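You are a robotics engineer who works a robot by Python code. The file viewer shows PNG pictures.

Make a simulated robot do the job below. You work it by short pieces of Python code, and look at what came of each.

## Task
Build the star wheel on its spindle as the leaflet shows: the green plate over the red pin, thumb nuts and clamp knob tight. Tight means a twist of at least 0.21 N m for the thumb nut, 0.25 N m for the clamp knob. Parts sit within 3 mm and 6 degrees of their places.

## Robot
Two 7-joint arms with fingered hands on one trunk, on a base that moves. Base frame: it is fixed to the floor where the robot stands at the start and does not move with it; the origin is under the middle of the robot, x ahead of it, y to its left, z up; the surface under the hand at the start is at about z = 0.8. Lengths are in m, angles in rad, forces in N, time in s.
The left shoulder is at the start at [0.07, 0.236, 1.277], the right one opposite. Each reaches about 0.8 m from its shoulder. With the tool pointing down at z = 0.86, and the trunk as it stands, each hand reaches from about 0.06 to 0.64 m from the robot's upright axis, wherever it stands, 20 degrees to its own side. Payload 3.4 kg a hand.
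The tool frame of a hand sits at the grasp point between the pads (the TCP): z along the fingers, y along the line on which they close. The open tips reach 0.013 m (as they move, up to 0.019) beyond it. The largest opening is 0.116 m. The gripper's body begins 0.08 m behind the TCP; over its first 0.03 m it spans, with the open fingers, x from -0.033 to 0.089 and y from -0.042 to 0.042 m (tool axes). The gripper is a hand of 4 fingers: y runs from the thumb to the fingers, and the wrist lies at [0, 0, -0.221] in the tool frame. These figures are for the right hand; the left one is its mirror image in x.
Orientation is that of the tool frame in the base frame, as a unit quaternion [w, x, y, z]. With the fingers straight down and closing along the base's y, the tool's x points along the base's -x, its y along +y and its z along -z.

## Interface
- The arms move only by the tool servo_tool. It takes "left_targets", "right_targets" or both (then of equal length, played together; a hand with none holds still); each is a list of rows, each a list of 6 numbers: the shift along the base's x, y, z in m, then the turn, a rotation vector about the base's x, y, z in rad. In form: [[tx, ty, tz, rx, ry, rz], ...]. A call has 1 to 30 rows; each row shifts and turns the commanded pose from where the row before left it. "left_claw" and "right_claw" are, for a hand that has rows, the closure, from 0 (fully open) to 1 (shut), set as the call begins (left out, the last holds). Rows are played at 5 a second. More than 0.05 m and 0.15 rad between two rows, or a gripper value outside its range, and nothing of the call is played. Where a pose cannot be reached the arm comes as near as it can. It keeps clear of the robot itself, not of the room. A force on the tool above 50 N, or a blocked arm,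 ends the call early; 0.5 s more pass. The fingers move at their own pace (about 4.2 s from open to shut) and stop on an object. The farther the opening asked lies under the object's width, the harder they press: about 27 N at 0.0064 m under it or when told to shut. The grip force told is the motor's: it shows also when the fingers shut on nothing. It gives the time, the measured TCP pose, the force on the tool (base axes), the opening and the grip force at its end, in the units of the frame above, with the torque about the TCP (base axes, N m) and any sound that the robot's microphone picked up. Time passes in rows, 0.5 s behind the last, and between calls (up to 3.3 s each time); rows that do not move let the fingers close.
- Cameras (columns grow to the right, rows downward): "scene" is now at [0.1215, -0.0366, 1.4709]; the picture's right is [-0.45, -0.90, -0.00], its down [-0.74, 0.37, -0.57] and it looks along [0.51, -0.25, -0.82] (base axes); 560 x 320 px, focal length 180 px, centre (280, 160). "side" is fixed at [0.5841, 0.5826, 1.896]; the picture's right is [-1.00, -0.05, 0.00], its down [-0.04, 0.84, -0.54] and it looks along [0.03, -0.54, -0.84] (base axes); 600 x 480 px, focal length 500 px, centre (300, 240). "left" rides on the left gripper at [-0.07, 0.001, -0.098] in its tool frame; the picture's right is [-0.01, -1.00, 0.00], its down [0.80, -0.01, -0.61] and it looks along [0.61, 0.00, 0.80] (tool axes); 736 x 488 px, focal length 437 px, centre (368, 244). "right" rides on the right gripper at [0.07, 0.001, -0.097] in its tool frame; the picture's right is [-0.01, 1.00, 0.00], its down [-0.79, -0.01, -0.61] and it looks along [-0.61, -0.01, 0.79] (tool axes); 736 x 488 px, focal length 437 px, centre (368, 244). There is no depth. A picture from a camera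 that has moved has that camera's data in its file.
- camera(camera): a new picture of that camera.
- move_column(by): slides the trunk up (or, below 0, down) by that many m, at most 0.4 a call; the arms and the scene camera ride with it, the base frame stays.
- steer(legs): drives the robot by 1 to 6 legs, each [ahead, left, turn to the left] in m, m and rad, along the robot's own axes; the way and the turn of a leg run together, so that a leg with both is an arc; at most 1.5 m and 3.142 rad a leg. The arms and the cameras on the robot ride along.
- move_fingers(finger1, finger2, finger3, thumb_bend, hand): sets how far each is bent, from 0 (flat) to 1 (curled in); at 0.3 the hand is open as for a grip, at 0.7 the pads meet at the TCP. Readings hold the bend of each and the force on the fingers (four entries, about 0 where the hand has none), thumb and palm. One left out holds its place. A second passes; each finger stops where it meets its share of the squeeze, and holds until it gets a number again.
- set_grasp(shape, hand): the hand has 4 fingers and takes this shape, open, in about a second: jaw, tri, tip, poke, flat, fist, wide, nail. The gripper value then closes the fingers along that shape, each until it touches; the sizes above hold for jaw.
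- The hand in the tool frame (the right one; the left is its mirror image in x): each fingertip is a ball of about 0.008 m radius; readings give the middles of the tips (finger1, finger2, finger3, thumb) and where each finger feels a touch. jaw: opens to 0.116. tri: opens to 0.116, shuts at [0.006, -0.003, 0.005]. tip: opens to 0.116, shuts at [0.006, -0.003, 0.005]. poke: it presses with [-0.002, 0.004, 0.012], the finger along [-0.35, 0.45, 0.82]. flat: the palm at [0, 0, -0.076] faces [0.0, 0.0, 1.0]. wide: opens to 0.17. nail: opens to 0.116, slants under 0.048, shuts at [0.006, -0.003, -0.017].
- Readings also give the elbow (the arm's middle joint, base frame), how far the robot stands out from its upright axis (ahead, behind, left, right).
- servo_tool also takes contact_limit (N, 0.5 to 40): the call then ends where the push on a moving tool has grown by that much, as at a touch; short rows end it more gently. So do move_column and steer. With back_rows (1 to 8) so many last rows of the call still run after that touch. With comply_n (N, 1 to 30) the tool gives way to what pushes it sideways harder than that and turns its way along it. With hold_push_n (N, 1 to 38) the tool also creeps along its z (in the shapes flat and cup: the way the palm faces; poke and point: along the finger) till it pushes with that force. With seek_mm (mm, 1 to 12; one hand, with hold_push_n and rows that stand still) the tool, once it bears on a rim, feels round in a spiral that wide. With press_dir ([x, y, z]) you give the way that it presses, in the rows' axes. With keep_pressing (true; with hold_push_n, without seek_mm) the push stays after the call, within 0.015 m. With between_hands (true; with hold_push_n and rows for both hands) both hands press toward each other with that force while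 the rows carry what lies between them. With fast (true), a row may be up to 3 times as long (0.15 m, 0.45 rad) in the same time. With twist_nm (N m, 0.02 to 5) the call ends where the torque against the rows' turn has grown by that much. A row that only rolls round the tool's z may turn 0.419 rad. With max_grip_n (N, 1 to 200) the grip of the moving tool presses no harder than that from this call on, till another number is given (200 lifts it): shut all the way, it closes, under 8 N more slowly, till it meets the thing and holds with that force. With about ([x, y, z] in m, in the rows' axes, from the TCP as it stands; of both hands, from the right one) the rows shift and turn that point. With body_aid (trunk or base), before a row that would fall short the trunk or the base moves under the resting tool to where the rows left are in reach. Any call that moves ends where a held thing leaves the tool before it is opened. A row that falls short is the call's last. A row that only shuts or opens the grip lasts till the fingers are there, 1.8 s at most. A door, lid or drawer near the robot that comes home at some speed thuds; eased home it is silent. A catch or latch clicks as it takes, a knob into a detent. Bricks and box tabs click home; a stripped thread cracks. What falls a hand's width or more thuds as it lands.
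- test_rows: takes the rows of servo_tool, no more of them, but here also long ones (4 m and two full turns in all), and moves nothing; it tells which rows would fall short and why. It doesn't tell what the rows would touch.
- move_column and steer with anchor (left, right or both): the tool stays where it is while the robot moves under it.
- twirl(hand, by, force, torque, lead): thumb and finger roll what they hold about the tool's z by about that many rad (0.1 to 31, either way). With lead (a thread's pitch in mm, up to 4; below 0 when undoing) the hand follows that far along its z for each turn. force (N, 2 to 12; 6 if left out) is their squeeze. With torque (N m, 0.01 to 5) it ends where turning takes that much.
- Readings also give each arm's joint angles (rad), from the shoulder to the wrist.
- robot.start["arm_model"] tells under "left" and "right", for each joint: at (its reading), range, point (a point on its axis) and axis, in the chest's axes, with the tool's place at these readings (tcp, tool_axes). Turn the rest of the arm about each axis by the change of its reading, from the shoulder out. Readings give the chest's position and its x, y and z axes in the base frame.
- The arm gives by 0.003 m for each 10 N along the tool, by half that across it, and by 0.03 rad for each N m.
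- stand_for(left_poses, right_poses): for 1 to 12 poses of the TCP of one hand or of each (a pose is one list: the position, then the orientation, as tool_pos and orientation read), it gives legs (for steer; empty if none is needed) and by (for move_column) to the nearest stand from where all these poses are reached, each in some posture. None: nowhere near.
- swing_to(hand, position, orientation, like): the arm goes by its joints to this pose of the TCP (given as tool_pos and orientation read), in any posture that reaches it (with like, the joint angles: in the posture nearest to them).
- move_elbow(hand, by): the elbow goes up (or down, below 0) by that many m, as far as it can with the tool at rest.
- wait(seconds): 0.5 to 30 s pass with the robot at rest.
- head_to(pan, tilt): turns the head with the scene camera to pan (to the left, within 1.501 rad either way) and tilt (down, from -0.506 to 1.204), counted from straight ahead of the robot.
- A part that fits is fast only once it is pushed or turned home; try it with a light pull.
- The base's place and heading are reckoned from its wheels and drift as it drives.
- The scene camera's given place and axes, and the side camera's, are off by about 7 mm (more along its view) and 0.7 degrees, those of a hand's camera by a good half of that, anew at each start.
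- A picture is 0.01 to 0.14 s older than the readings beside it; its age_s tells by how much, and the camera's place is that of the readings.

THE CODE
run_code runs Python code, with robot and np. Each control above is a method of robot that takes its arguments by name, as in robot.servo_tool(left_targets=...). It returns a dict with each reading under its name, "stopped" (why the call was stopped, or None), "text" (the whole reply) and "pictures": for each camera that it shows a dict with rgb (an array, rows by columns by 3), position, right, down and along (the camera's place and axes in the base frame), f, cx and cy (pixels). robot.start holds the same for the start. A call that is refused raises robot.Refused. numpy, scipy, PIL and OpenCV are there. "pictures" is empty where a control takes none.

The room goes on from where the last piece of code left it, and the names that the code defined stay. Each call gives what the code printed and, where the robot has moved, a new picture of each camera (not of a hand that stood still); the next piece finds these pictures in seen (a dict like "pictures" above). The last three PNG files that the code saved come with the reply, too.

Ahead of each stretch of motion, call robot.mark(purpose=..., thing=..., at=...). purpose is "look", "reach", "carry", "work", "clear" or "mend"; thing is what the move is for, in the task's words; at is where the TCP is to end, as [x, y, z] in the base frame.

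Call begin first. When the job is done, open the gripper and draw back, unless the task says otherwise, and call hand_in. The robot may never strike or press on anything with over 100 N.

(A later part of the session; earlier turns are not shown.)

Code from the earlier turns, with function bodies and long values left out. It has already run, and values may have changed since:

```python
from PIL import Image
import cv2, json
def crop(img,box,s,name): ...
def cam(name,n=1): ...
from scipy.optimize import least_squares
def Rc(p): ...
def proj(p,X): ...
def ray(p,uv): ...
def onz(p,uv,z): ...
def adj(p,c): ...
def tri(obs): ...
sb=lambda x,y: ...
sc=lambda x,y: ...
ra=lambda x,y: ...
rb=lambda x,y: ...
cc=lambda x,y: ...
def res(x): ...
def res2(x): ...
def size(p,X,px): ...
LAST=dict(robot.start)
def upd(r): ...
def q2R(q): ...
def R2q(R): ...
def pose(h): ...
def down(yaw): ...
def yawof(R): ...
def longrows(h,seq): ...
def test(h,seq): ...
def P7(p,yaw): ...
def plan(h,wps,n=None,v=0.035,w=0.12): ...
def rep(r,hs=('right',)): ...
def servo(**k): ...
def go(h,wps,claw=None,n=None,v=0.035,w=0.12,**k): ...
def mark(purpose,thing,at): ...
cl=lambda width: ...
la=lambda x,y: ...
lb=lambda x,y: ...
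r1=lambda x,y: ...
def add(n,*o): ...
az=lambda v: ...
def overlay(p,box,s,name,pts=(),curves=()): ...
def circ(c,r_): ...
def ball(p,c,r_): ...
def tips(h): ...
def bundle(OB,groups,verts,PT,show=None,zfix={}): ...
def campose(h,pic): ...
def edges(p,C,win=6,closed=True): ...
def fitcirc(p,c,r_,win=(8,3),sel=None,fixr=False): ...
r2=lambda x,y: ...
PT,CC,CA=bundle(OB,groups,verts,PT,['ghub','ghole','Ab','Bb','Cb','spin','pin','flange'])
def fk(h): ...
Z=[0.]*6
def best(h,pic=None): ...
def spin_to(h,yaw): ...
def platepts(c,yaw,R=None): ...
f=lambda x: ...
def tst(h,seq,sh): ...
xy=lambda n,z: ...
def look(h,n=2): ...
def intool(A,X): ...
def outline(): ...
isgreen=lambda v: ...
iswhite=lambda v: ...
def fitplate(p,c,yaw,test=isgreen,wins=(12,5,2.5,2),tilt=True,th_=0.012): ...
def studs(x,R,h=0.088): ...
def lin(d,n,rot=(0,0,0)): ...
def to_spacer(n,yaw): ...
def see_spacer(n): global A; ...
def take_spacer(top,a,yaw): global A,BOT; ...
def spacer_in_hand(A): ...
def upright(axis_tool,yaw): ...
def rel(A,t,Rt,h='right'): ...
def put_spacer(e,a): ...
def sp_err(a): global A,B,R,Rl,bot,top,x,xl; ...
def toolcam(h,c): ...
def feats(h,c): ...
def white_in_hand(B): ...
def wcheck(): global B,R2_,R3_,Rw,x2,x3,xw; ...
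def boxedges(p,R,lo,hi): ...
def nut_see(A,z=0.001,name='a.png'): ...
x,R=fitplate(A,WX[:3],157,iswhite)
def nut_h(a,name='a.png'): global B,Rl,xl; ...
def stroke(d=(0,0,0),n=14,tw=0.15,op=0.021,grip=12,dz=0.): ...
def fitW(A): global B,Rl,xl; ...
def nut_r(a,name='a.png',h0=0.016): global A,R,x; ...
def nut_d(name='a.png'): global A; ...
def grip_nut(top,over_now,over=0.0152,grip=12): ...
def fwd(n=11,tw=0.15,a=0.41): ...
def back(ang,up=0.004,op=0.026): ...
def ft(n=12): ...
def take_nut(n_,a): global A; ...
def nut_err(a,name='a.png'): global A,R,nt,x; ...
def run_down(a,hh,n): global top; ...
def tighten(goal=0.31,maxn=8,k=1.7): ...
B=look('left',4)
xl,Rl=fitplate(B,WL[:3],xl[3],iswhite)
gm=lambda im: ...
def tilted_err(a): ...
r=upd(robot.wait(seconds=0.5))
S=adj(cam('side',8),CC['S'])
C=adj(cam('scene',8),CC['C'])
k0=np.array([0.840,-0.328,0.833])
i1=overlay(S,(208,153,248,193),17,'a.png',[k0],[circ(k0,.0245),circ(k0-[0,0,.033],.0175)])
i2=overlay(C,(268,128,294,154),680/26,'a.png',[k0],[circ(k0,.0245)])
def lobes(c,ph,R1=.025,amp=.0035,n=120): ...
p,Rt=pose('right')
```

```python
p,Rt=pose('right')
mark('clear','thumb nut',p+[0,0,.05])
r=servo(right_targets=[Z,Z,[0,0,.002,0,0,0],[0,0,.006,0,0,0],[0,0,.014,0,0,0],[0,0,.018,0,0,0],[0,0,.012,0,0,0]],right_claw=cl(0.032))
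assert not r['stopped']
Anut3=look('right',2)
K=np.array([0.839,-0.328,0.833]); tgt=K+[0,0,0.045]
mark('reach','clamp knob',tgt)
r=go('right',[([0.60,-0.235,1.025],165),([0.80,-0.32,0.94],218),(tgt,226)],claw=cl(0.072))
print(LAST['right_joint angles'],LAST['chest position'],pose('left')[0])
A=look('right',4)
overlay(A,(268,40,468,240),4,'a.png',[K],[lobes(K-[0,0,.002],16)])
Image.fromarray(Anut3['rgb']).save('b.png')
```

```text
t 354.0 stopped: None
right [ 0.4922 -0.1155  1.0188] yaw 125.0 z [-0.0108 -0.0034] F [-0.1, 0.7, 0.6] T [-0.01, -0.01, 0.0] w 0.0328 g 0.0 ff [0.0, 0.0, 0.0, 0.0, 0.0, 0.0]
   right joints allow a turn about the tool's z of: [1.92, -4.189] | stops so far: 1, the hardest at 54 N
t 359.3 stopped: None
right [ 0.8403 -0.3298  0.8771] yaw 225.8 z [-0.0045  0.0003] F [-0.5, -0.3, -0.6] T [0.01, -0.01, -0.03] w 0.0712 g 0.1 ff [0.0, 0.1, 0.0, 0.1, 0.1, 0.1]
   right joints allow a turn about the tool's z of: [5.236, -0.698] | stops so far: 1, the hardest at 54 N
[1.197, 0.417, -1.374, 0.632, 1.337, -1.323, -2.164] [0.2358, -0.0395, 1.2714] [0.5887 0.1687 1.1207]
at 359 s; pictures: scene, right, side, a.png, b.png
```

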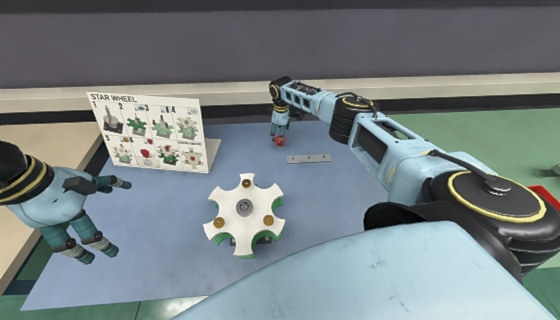

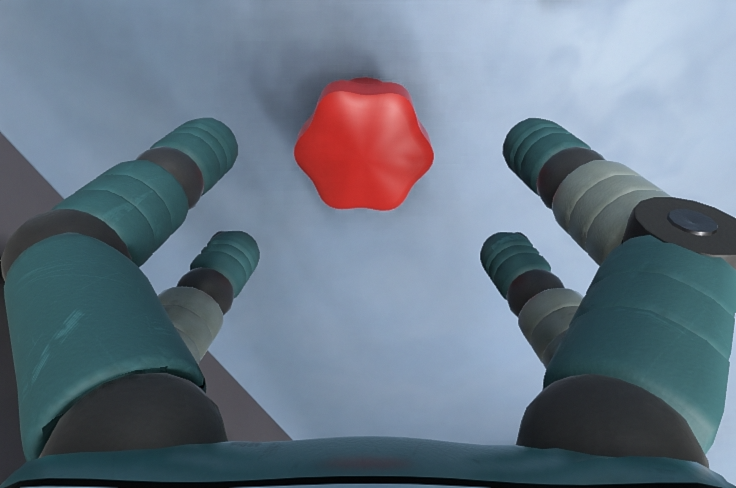

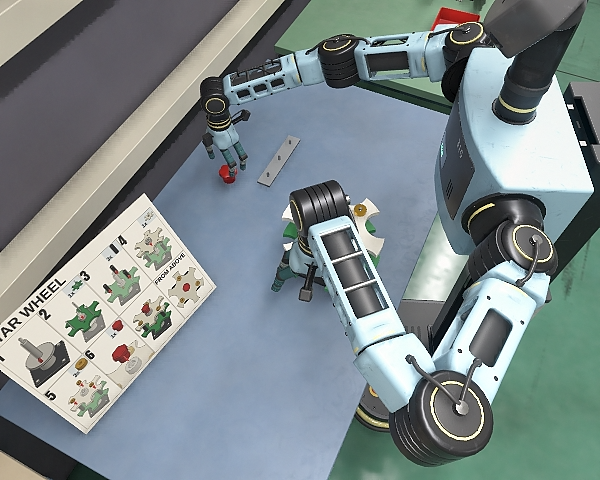

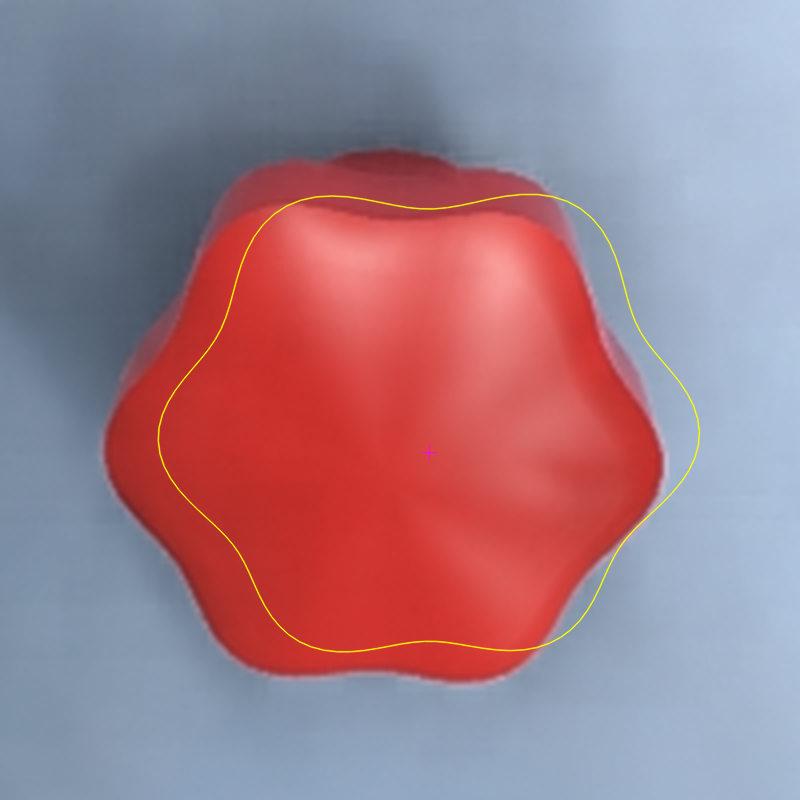

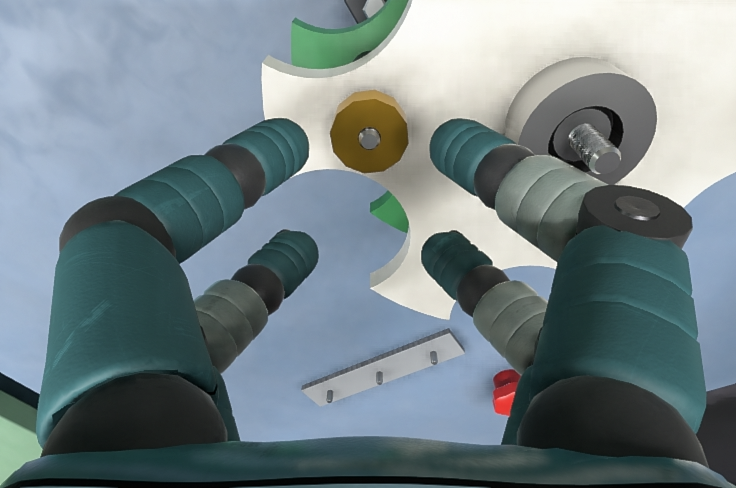

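```python
def fitknob(p,c,ph,R1=.0258,amp=.0035,wins=(14,6,3,2),fix=False,sel=None):
    c=np.array(c,float)
    for w_ in wins:
        e,st=edges(p,lobes(c,ph,R1,amp),w_); ok=(st>2)
        if sel is not None: ok&=sel(e)
        Q=np.array([onz(p,u,c[2]) for u in e[ok]])[:,:2]
        def f(x):
            d=Q-x[:2]; t=np.arctan2(d[:,1],d[:,0]); return np.r_[(np.linalg.norm(d,axis=1)-(x[3]-x[4]/2+x[4]/2*np.cos(6*(t-np.radians(x[2])))))*1000,(x[4]/x[3]-amp/R1)*(1e3 if fix else 0)]
        s_=least_squares(f,[c[0],c[1],ph,R1,amp],loss='cauchy',f_scale=.25,x_scale=[.001,.001,1,.001,.001])
        c[:2]=s_.x[:2]; ph,R1,amp=s_.x[2:]
    return c,ph,R1,amp,np.median(np.abs(s_.fun))
Ak1=A
for z in (0.827,0.829,0.831,0.833):
    c=onz(A,(268+383/4,40+468/4),z); o=fitknob(A,c,15,wins=(4,2),sel=lambda e:e[:,1]>135); print(z,o)
c=onz(A,(268+383/4,40+468/4),0.830); o=fitknob(A,c,15,wins=(4,2),sel=lambda e:e[:,1]>135); Kc,kph,kR,kamp=o[:4]
cur=[lobes(Kc,kph,kR,kamp),lobes(Kc-[0,0,.012],kph,kR,kamp),circ(np.r_[Kc[:2],.800],.018)]
i1=overlay(A,(268,40,468,240),3.4,'a.png',[Kc],cur)
i2=overlay(S,(208,153,248,193),17,'a.png',[Kc],cur)
Image.fromarray(np.hstack([i1[:680],i2[:680]])).save('a.png')
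overlay(Anut3,(470,355,550,435),8,'b.png',[Kc],cur)
print(intool(A,Kc),A['tp'])
```

```text
0.827 (array([ 0.8449, -0.3279,  0.827 ]), np.float64(13.115690048204176), np.float64(0.026756176187087127), np.float64(0.0034116831345734023), np.float64(0.030406062380857607))
0.829 (array([ 0.8442, -0.3286,  0.829 ]), np.float64(13.11451495398831), np.float64(0.02640561989377256), np.float64(0.003369197378694762), np.float64(0.035854923815220596))
0.831 (array([ 0.8435, -0.3292,  0.831 ]), np.float64(13.107813116096091), np.float64(0.026053196006003542), np.float64(0.0033188827487940853), np.float64(0.040586285975231784))
0.833 (array([ 0.8428, -0.3299,  0.833 ]), np.float64(13.131849366092766), np.float64(0.025708318300458884), np.float64(0.003279286699785931), np.float64(0.04131181592952407))
[-0.0023 -0.0023  0.0477] [ 0.8408 -0.329   0.8778]
at 359 s; pictures: a.png, b.png
```

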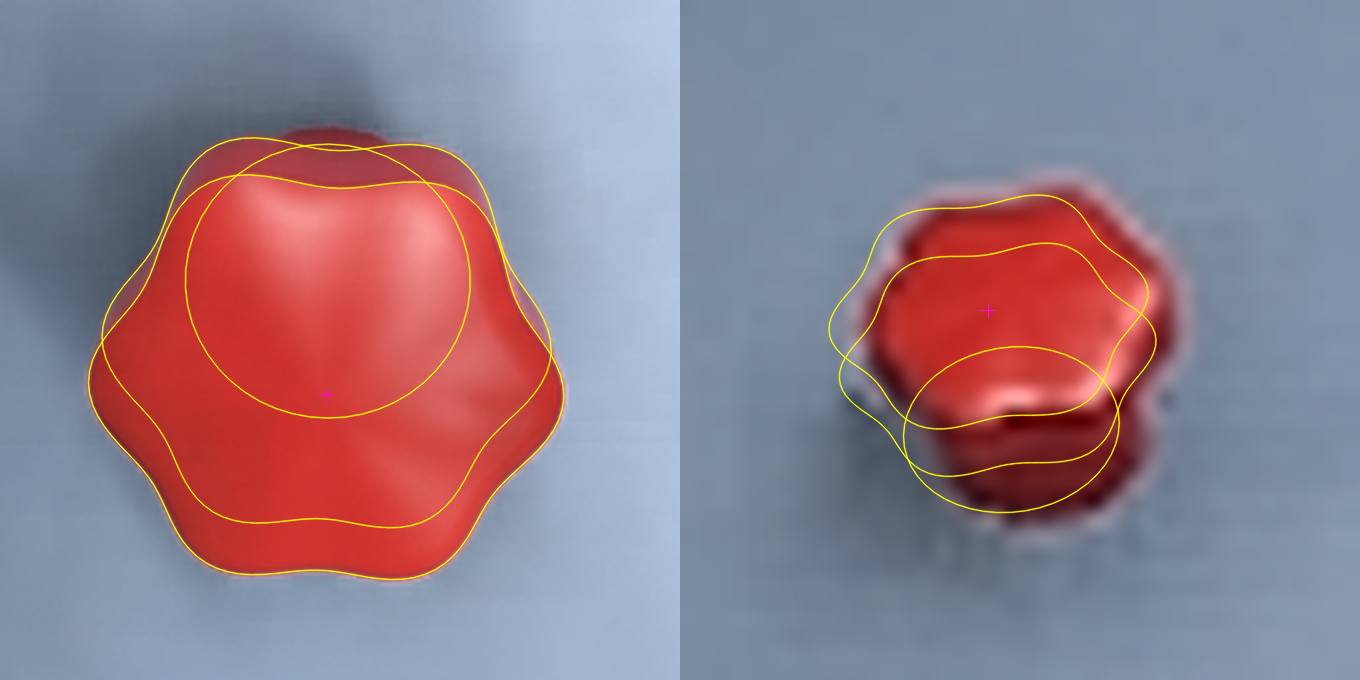

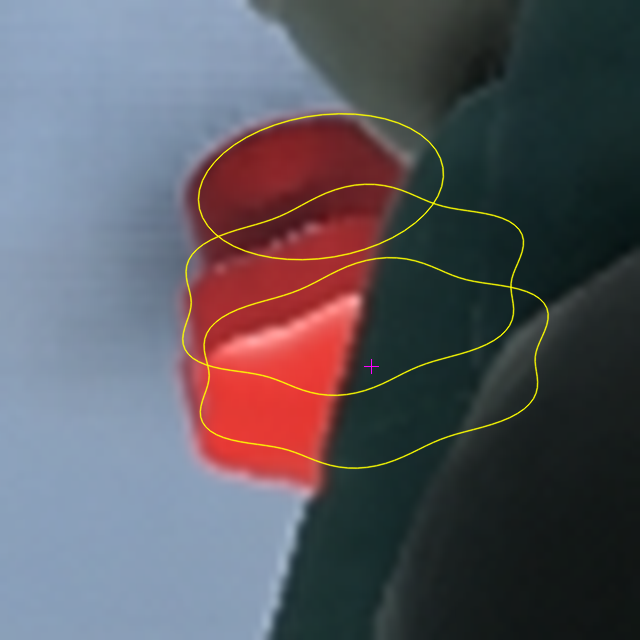

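```python
c=onz(A,(268+383/4,40+468/4),0.8313); Kc,kph,kR,kamp=fitknob(A,c,13,wins=(4,2),sel=lambda e:e[:,1]>135)[:4]
yaw=kph+210
tg=Kc-down(yaw).apply([.0005,0,0]); tg[2]=0.830
tg=tg-A['tp']+pose('right')[0]
mark('reach','clamp knob',tg)
r=go('right',[(tg,yaw)],claw=cl(0.05),n=6)
print(LAST['right_joint angles'],LAST['chest position'],LAST['right_fingertips'])
def knob_d(name='a.png',c0=None,wins=(10,5,2),dph=0):
    global A,kph
    A=look('right',4); c=A['tp']+A['tR'].apply([0.0005,0,-.001]) if c0 is None else np.array(c0)
    im=A['rgb'].astype(float); m=((im[...,0]>2*im[...,2])&(im[...,0]>2*im[...,1])&(im[...,0]>30)).astype(np.uint8)
    m[:110]=0;m[330:]=0;m[:,:250]=0;m[:,490:]=0; m=cv2.morphologyEx(m,cv2.MORPH_OPEN,np.ones((3,3),np.uint8))
    uc=proj(A,c)[0]
    o=fitknob(A,c,yawof(A['tR'])+30+dph,.026,.0033,wins=wins,fix=True,sel=lambda e:e[:,1]>uc[1]-25)
    top=A['position']+(o[0]-A['position'])*.026/o[2]; kph=o[1]
    A2=dict(A); A2['rgb']=np.clip((A['rgb']/255.)**.7*255,0,255).astype(np.uint8)
    overlay(A2,(250,100,490,340),3.6,name,[top],[lobes(top,kph,.026,.0033),lobes(top-[0,0,.012],kph,.026,.0033)])
    print('knob top',top,'in tool',intool(A,top),'lobe off %.1f'%((kph-yawof(A['tR']))%60-30),'res %.2f'%o[4],'tcp',A['tp'],'j7',LAST['right_joint angles'][6]); return top
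top=knob_d()
```

```text
t 360.9 stopped: None
right [ 0.8412 -0.3276  0.8369] yaw 224.0 z [-0.0019 -0.0008] F [0.4, 0.5, -0.4] T [0.03, -0.01, 0.02] w 0.0498 g 0.3 ff [0.1, 0.1, 0.0, 0.1, 0.0, 0.1]
   right hand out of reach, approached as far as the arm can: row 5 (row 5: the arm is stretched; short by 0.006 m and 0.0 rad) | right joints allow a turn about the tool's z of: [5.411, -0.698] | stops so far: 1, the hardest at 54 N
[1.183, 0.168, -1.389, 0.155, 1.4, -1.208, -2.36] [0.2358, -0.0394, 1.2711] [[0.019, 0.0325, 0.0053], [-0.0191, 0.0332, 0.0052], [-0.0191, -0.0331, 0.0053], [0.0189, -0.0327, 0.0046]]
knob top [ 0.8429 -0.3253  0.8338] in tool [-0.0029  0.0008  0.0048] lobe off -6.5 res 0.20 tcp [ 0.8414 -0.328   0.8386] j7 -2.36
at 361 s; pictures: scene, right, side, a.png
```

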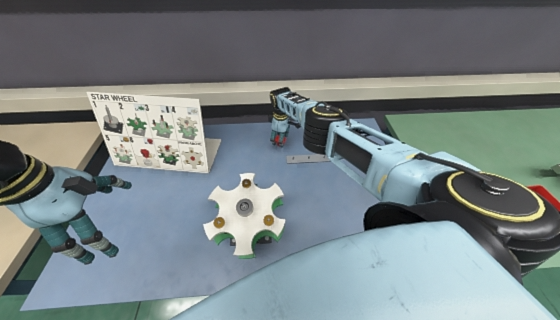

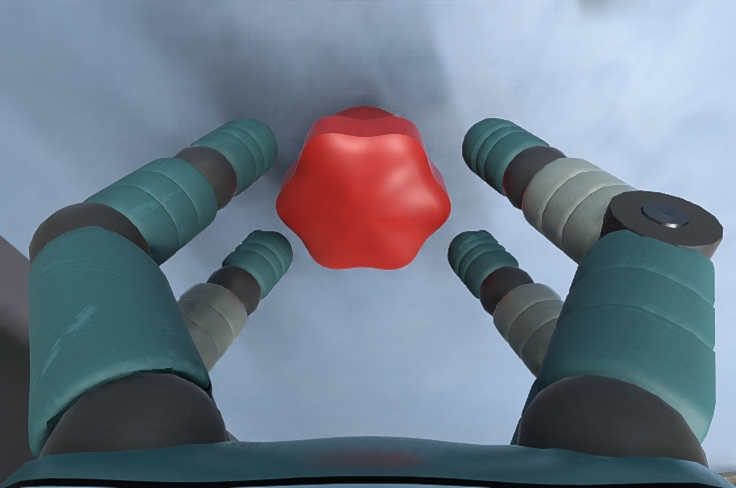

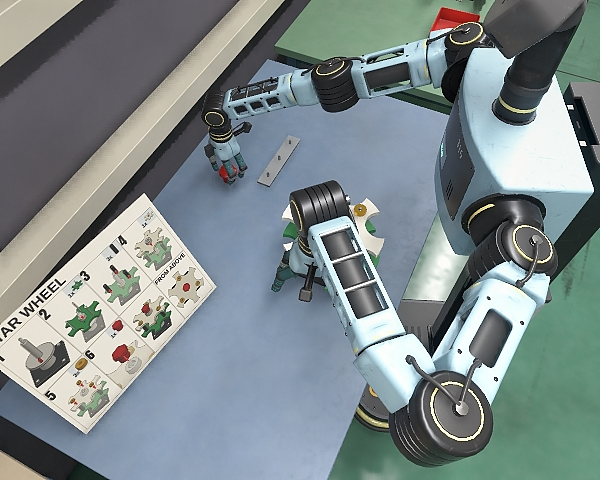

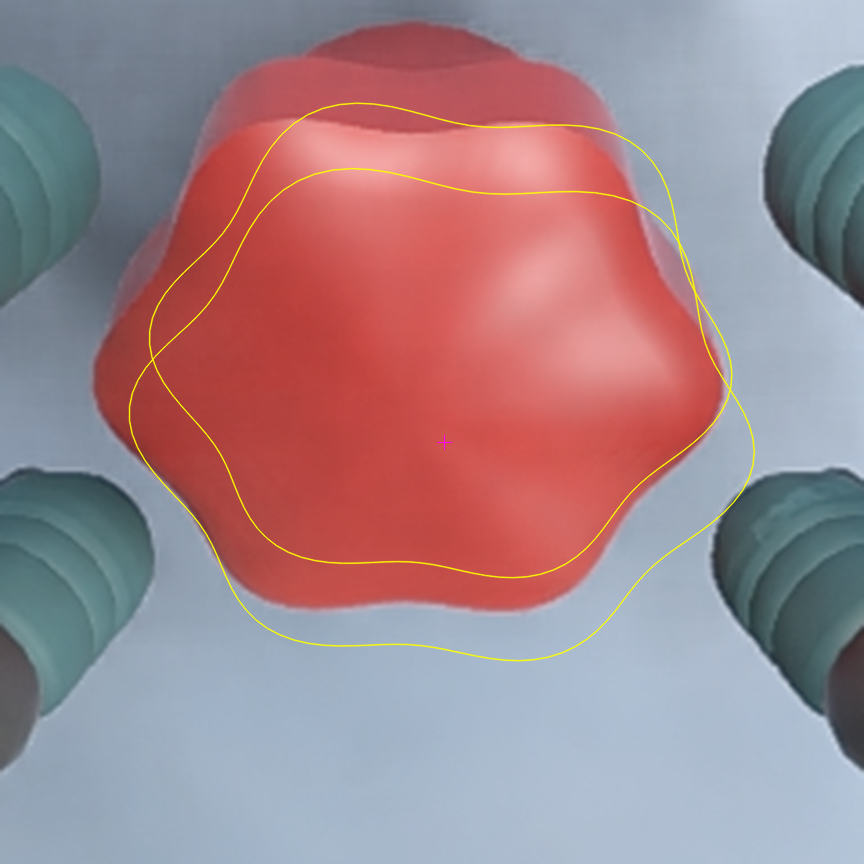

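```python
def knob_d(name='a.png',zt=0.0,wins=(5,3,2),dph=0,newpic=True,sel=None):
    global A,kph
    if newpic: A=look('right',4)
    c=A['tp']+A['tR'].apply([0.0005,0,zt])
    im=A['rgb'].astype(float); m=((im[...,0]>1.8*im[...,2])&(im[...,0]>1.8*im[...,1])&(im[...,0]>25)).astype(np.uint8)
    m[:90]=0;m[340:]=0;m[:,:240]=0;m[:,500:]=0; m=cv2.morphologyEx(m,cv2.MORPH_OPEN,np.ones((3,3),np.uint8))
    n_,lab,stt,_=cv2.connectedComponentsWithStats(m); m=lab==(1+np.argmax(stt[1:,4]))
    ys,xs=np.nonzero(m); ul=(xs.min(),ys[xs<=xs.min()+1].mean()+.5); ur=(xs.max()+1,ys[xs>=xs.max()-1].mean()+.5)
    Pl,Pr=onz(A,ul,c[2]),onz(A,ur,c[2]); c=(Pl+Pr)/2; d=Pr-Pl; R1=np.linalg.norm(d)/2
    uc=proj(A,c)[0]
    o=fitknob(A,c,np.degrees(np.arctan2(d[1],d[0]))+dph,R1,R1*.0033/.026,wins=wins,fix=True,sel=sel or (lambda e:e[:,1]>uc[1]-22))
    top=A['position']+(o[0]-A['position'])*.026/o[2]; kph=o[1]
    A2=dict(A); A2['rgb']=np.clip((A['rgb']/255.)**.7*255,0,255).astype(np.uint8)
    overlay(A2,(250,90,490,330),3.6,name,[top],[lobes(top,kph,.026,.0033),lobes(top-[0,0,.012],kph,.026,.0033),circ(top-[0,0,.032],.019)])
    A['off']=(kph-yawof(A['tR']))%60-30
    print('knob top',top,'in tool',intool(A,top),'lobe off %.1f'%A['off'],'res %.2f'%o[4],'tcp',A['tp'],'j7',LAST['right_joint angles'][6]); return top
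top=knob_d(zt=0.006); Ak2=A; print(Kc)
```

```text
knob top [ 0.8424 -0.33    0.8318] in tool [ 0.0007 -0.0021  0.0068] lobe off -0.9 res 0.04 tcp [ 0.8414 -0.328   0.8386] j7 -2.36
[ 0.8434 -0.3293  0.8313]
at 361 s; pictures: a.png
```

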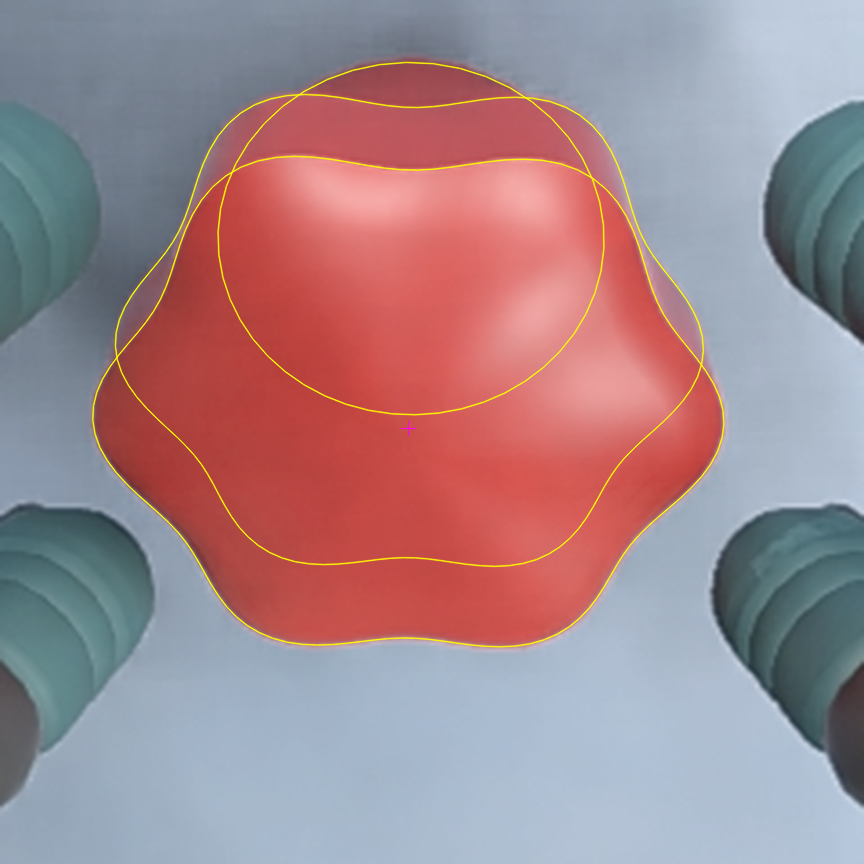

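```python
mark('reach','clamp knob',pose('right')[0]-[0,0,.008])
r=upd(robot.move_column(by=-0.008)); rep(r)
top=knob_d(zt=-0.001); q=intool(A,top)
if abs(q[2]+0.001)<0.0022 and np.abs(q[:2]).max()<0.0035:
    r=servo(right_targets=[Z]*4,right_claw=1.0,max_grip_n=16)
    print(LAST['right_fingertips'])
    top=knob_d('b.png',zt=-0.001)
```

```text
t 361.8 stopped: None
right [ 0.8414 -0.3287  0.83  ] yaw 224.0 z [-0.0019 -0.0008] F [-0.3, -0.4, 0.2] T [0.03, -0.02, 0.03] w 0.0498 g 0.1 ff [0.1, 0.0, 0.0, 0.0, 0.0, 0.0]
   stops so far: 1, the hardest at 54 N
knob top [ 0.8435 -0.3307  0.8323] in tool [ 0.0005 -0.0017 -0.0016] lobe off -0.7 res 0.04 tcp [ 0.8428 -0.3291  0.8308] j7 -2.365
t 363.7 stopped: None
right [ 0.8414 -0.3285  0.8296] yaw 224.0 z [-0.0019 -0.0008] F [-1.0, -0.6, 0.5] T [-0.01, 0.02, 0.01] w 0.0307 g 15.9 ff [13.6, 14.2, 12.6, 0.1, 12.7, 0.1]
   left_mean force: [-0.14, -0.13, 0.01] | right_mean force: [0.19, -0.27, -0.03] | right_touch: [[0.0147, 0.0179, 0.0037], [-0.0147, 0.0177, 0.0052], [-0.0148, -0.0189, 0.0038], [0.0153, -0.0178, 0.0035]] | right joints allow a turn about the tool's z of: [5.411, -0.698] | stops so far: 1, the hardest at 54 N
[[0.0183, 0.0217, 0.0044], [-0.019, 0.0223, 0.0041], [-0.0188, -0.0231, 0.0047], [0.0188, -0.022, 0.0048]]
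knob top [ 0.8426 -0.3299  0.8329] in tool [ 0.0007 -0.0005 -0.0026] lobe off -0.7 res 0.05 tcp [ 0.8428 -0.329   0.8303] j7 -2.363
at 364 s; pictures: scene, right, left, side, a.png, b.png
```

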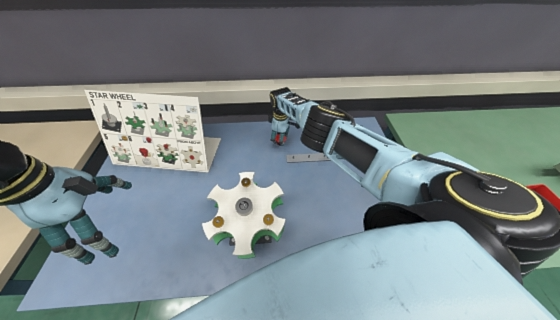

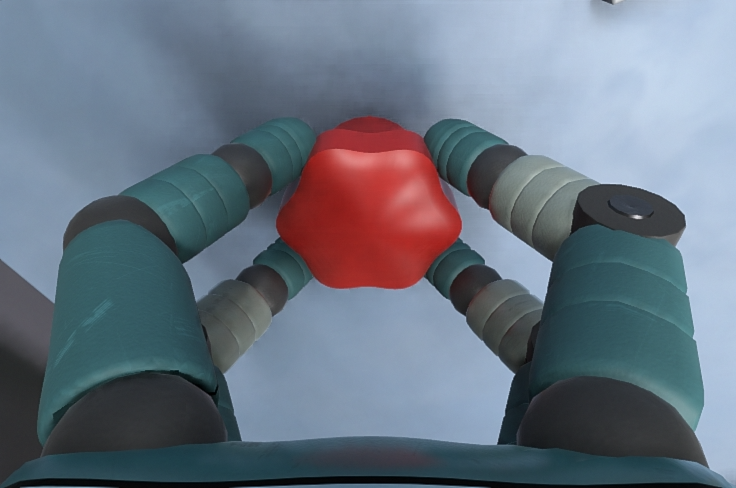

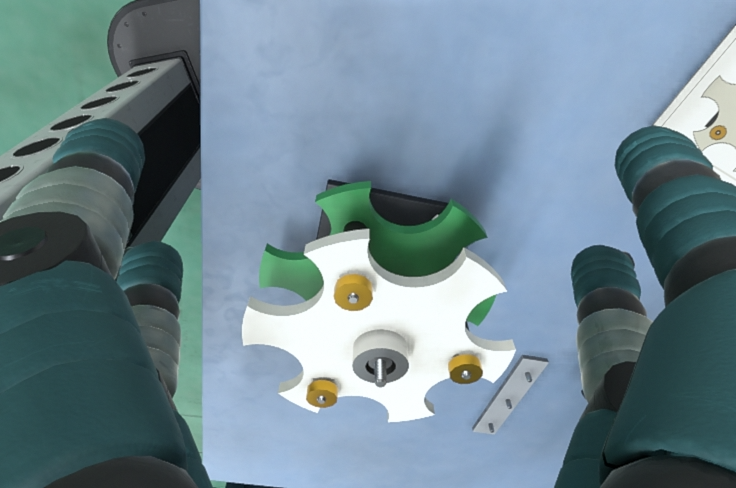

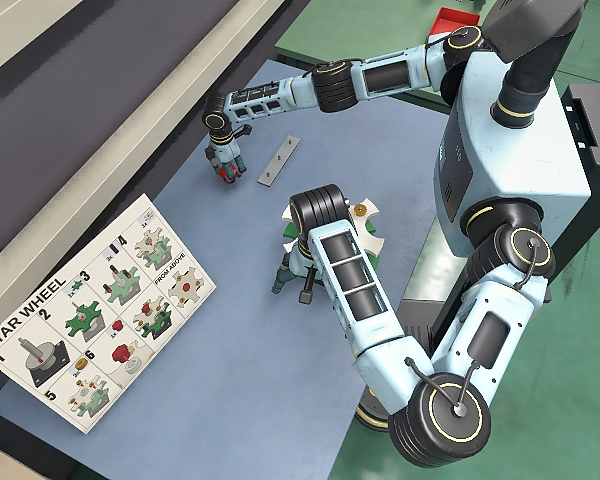

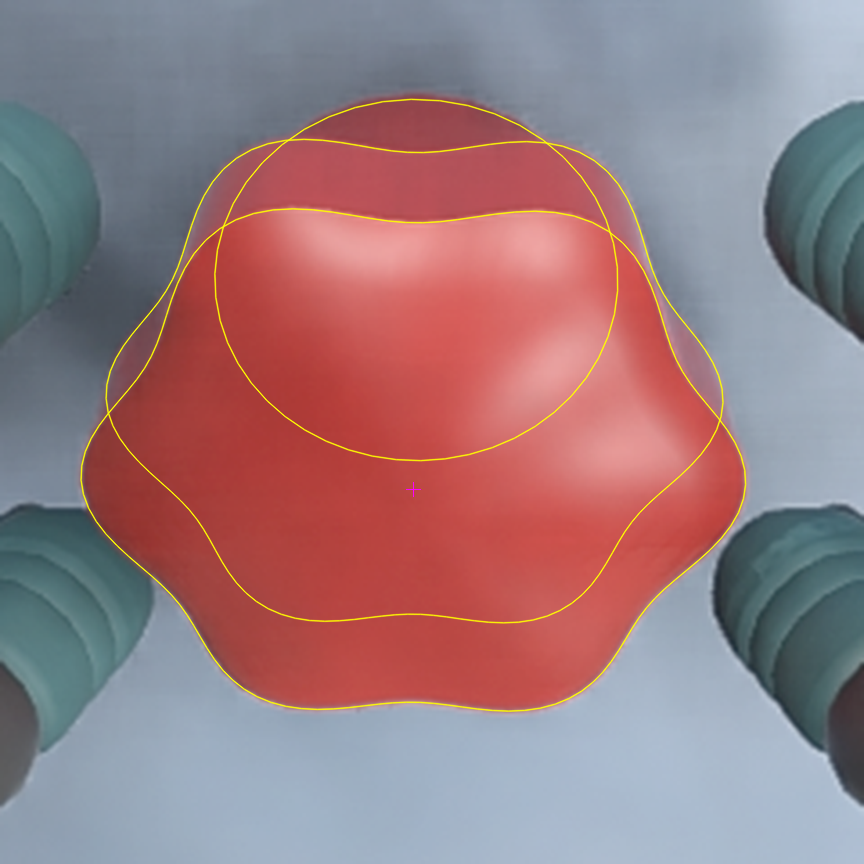

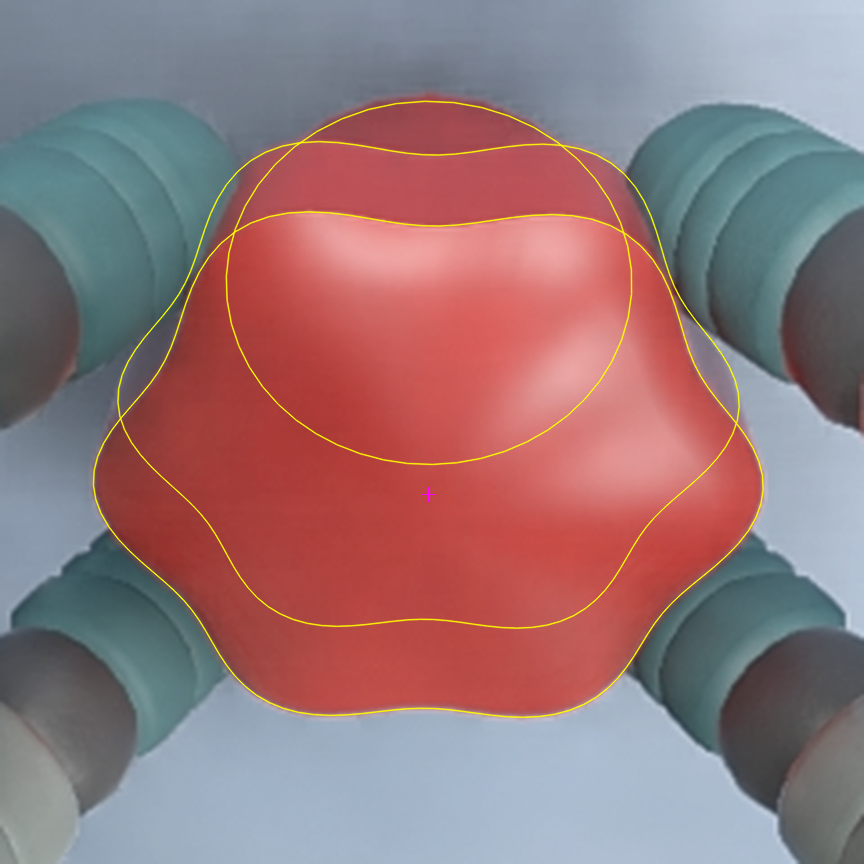

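```python
Ak3=A; Kt=intool(A,top)
p,Rt=pose('right'); SP=np.array([0.554,-0.067,0.991]); tg=SP+[0,0,0.045]
wps=[(p+[-0.004,0,0.05],228),([0.70,-0.21,1.045],272),([0.575,-0.085,1.052],301),(tg,305)]
rows=plan('right',wps,v=0.03,w=0.1); print(len(rows)); tr=robot.test_rows(right_targets=rows)['text']; print(tr)
assert tr.startswith('every row')
import re,ast
tips=np.array(ast.literal_eval(tr[tr.index('[['):tr.rindex(']]')+2])); print(tips.mean(0)); assert tips.mean(0)[2]>1.023
mark('carry','clamp knob',tg)
r=servo(right_targets=rows)
print(LAST['right_joint angles'],LAST['right_fingertips'])
top=knob_d('a.png',zt=-0.002)
```

```text
23
every row is in reach
right fingertips at the last pose, as now bent (base frame): [[0.546, -0.095, 1.033], [0.524, -0.063, 1.032], [0.561, -0.038, 1.033], [0.582, -0.07, 1.033]]
[ 0.5533 -0.0665  1.0328]
t 369.7 stopped: None
right [ 0.5521 -0.0652  1.0361] yaw 304.8 z [-0.0035  0.0019] F [-0.4, 0.1, -0.3] T [-0.03, 0.01, -0.01] w 0.0308 g 16.6 ff [13.8, 15.4, 13.8, 0.0, 14.3, 0.0]
   right_touch: [[0.0152, 0.0168, 0.0034], [-0.0153, 0.0176, 0.0042], [-0.0152, -0.0186, 0.0044], [0.015, -0.0192, 0.0045]] | right joints allow a turn about the tool's z of: [5.061, -0.873] | stops so far: 1, the hardest at 54 N
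[1.335, 0.436, -1.391, 2.152, 1.435, -1.749, -2.072] [[0.0183, 0.0217, 0.0044], [-0.0187, 0.0215, 0.0035], [-0.0188, -0.0231, 0.0047], [0.0188, -0.022, 0.0048]]
knob top [ 0.5529 -0.0647  1.0404] in tool [ 0.0007 -0.0005 -0.0027] lobe off -1.0 res 0.07 tcp [ 0.5521 -0.0644  1.0378] j7 -2.072
at 370 s; pictures: scene, right, side, a.png
```

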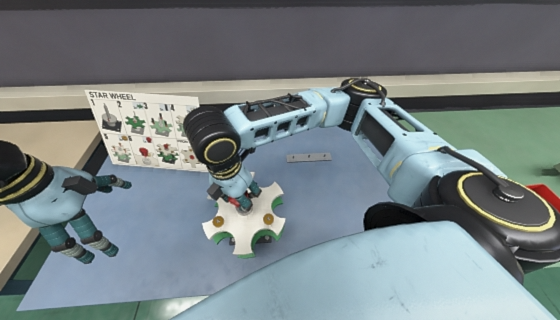

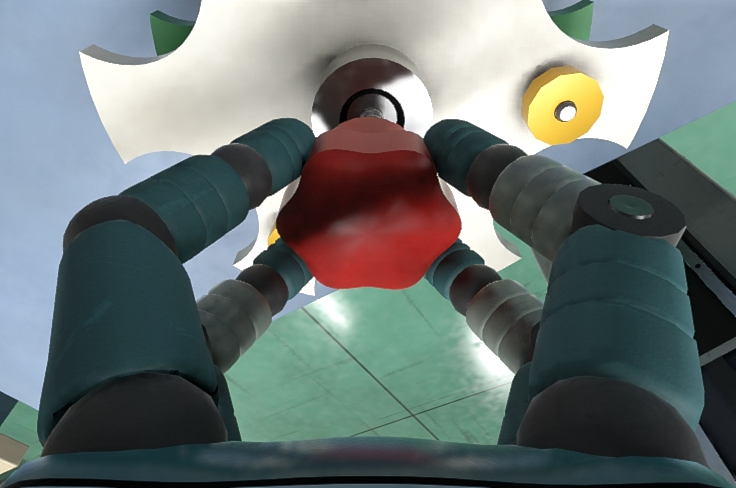

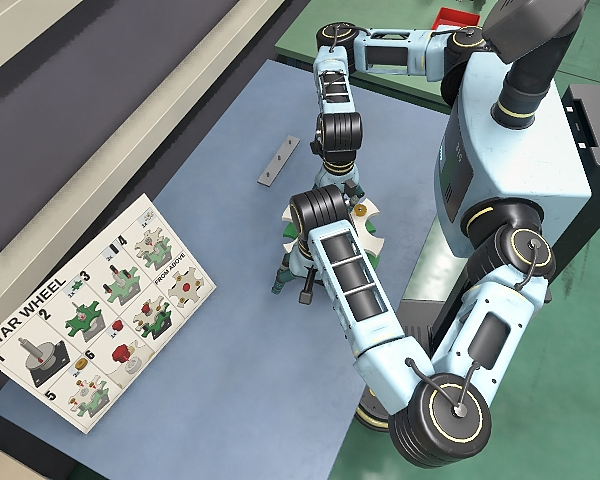

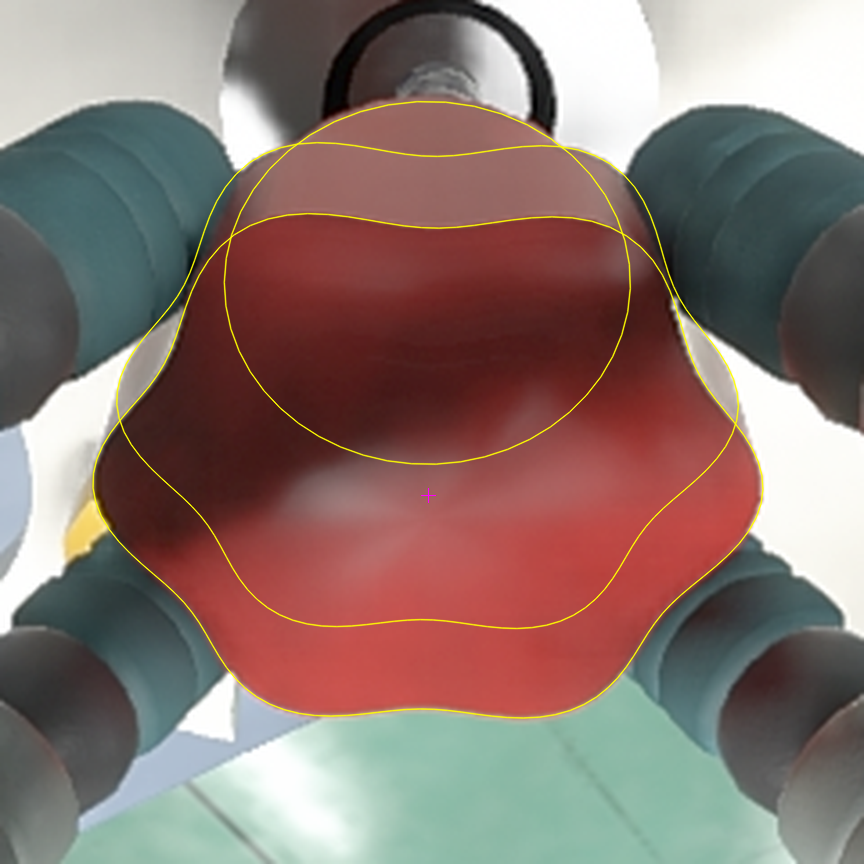

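```python
def knob_err(name='b.png'):
    global x,R
    x,R=fitW(A); tip=x[:3]+[0,0,.0385]; kb=top+A['tR'].apply([0,0,.0325]); e=tip-kb
    hc=x[:3]+[0,0,.02]; uc=proj(A,hc)[0]
    tl=xl[:3]+[0,0,.0385]; u=proj(B,tl)[0].astype(int)
    i1=overlay(A,(290,30,450,190),4.5,name,[hc,tip],[circ(hc,.024),circ(hc,.0125),circ(kb,.019)])
    i2=overlay(B,(u[0]-45,u[1]-45,u[0]+45,u[1]+45),8,name,[tl],[circ(xl[:3]+[0,0,.02],.024),circ(tl-e,.019)])
    Image.fromarray(np.hstack([i1,i2])).save(name); print('err',e,'knob bottom over hub %.4f'%(kb[2]-hc[2])); return e
e=knob_err()
hc=x[:3]+[0,0,.02]; o=fitcirc(A,hc,.024,(4,2),sel=lambda e:e[:,1]<122); o2=fitcirc(A,hc,.0128,(3,2),sel=lambda e:e[:,1]<122); print(o,o2)
```

```text
plate fit [  0.5549  -0.0662   0.9521 156.8978   0.0022  -0.0019] n 222 med 0.20
plate fit [  0.5537  -0.0686   0.9536 156.5845   0.0029   0.0023] n 104 med 0.21
err [ 0.0009 -0.004  -0.0158] knob bottom over hub 0.0343
(array([ 0.5538, -0.0686,  0.9736]), np.float64(0.024009377801159), np.float64(0.03733306359202451)) (array([ 0.554 , -0.0686,  0.9736]), np.float64(0.012822987945478165), np.float64(0.03496334156767242))
at 370 s; pictures: b.png
```

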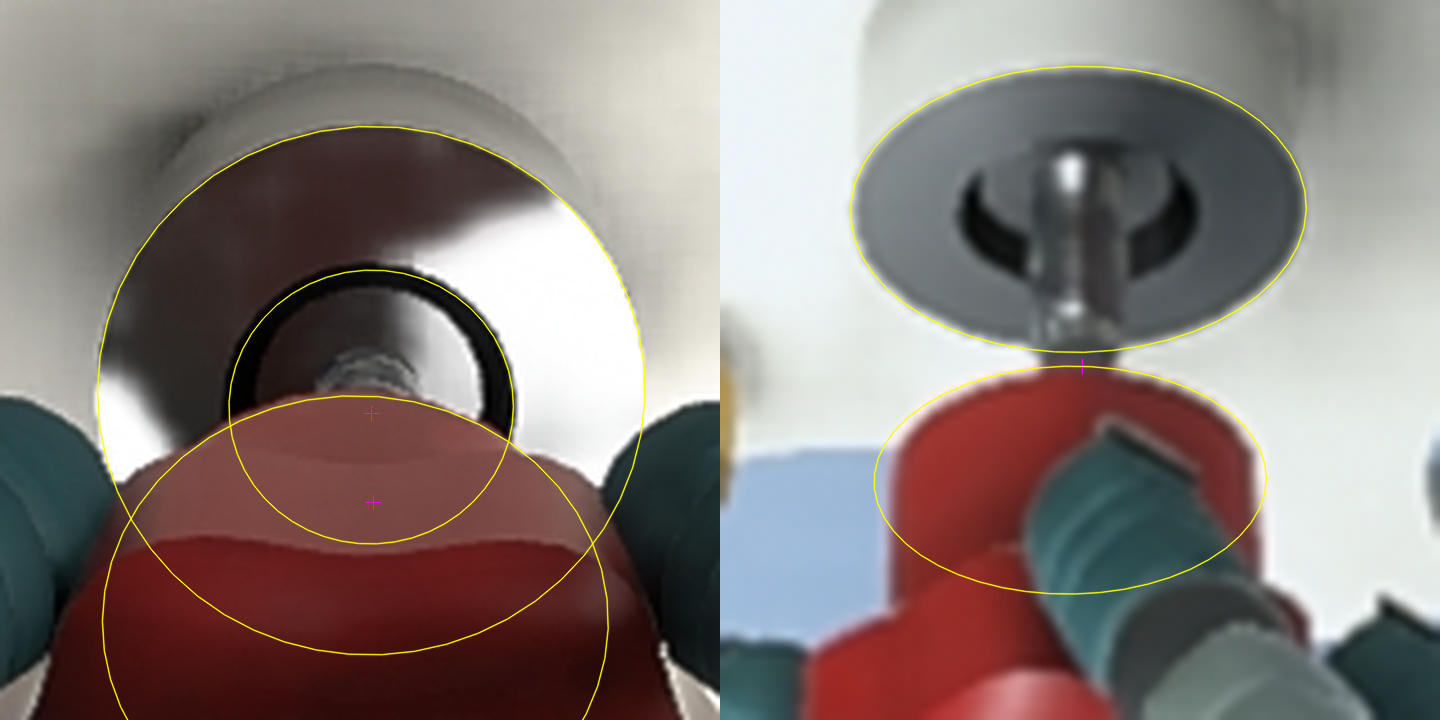

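```python
p,Rt=pose('right'); d=np.array([0.0004,-0.0033,-0.011]); w_=np.cross(Rt.apply([0,0,1.]),[0,0,-1.])*.5
mark('carry','clamp knob',p+d+[0,0,-0.015])
r=servo(right_targets=lin(d,3,w_))
top=knob_d('a.png',zt=-0.002); e=knob_err()
```

```text
t 371.0 stopped: None
right [ 0.5542 -0.07    1.0251] yaw 304.8 z [-0.0035  0.0019] F [-0.2, -0.2, -0.3] T [0.0, 0.01, -0.01] w 0.0308 g 16.6 ff [13.8, 15.5, 13.8, 0.0, 14.2, 0.0]
   right_touch: [[0.015, 0.0181, 0.0034], [-0.0146, 0.0184, 0.0032], [-0.0151, -0.0183, 0.0034], [0.0143, -0.0189, 0.0044]] | right joints allow a turn about the tool's z of: [5.061, -0.873] | stops so far: 1, the hardest at 54 N
knob top [ 0.5541 -0.0695  1.0299] in tool [ 0.0006 -0.0005 -0.0026] lobe off -1.0 res 0.07 tcp [ 0.5533 -0.0693  1.0273] j7 -2.087
plate fit [  0.5549  -0.0663   0.952  156.8825   0.002   -0.0018] n 215 med 0.20
plate fit [  0.5537  -0.0689   0.9536 156.6516   0.0038   0.0037] n 114 med 0.30
err [-0.0003  0.0005 -0.0053] knob bottom over hub 0.0238
at 371 s; pictures: scene, right, side, a.png, b.png
```

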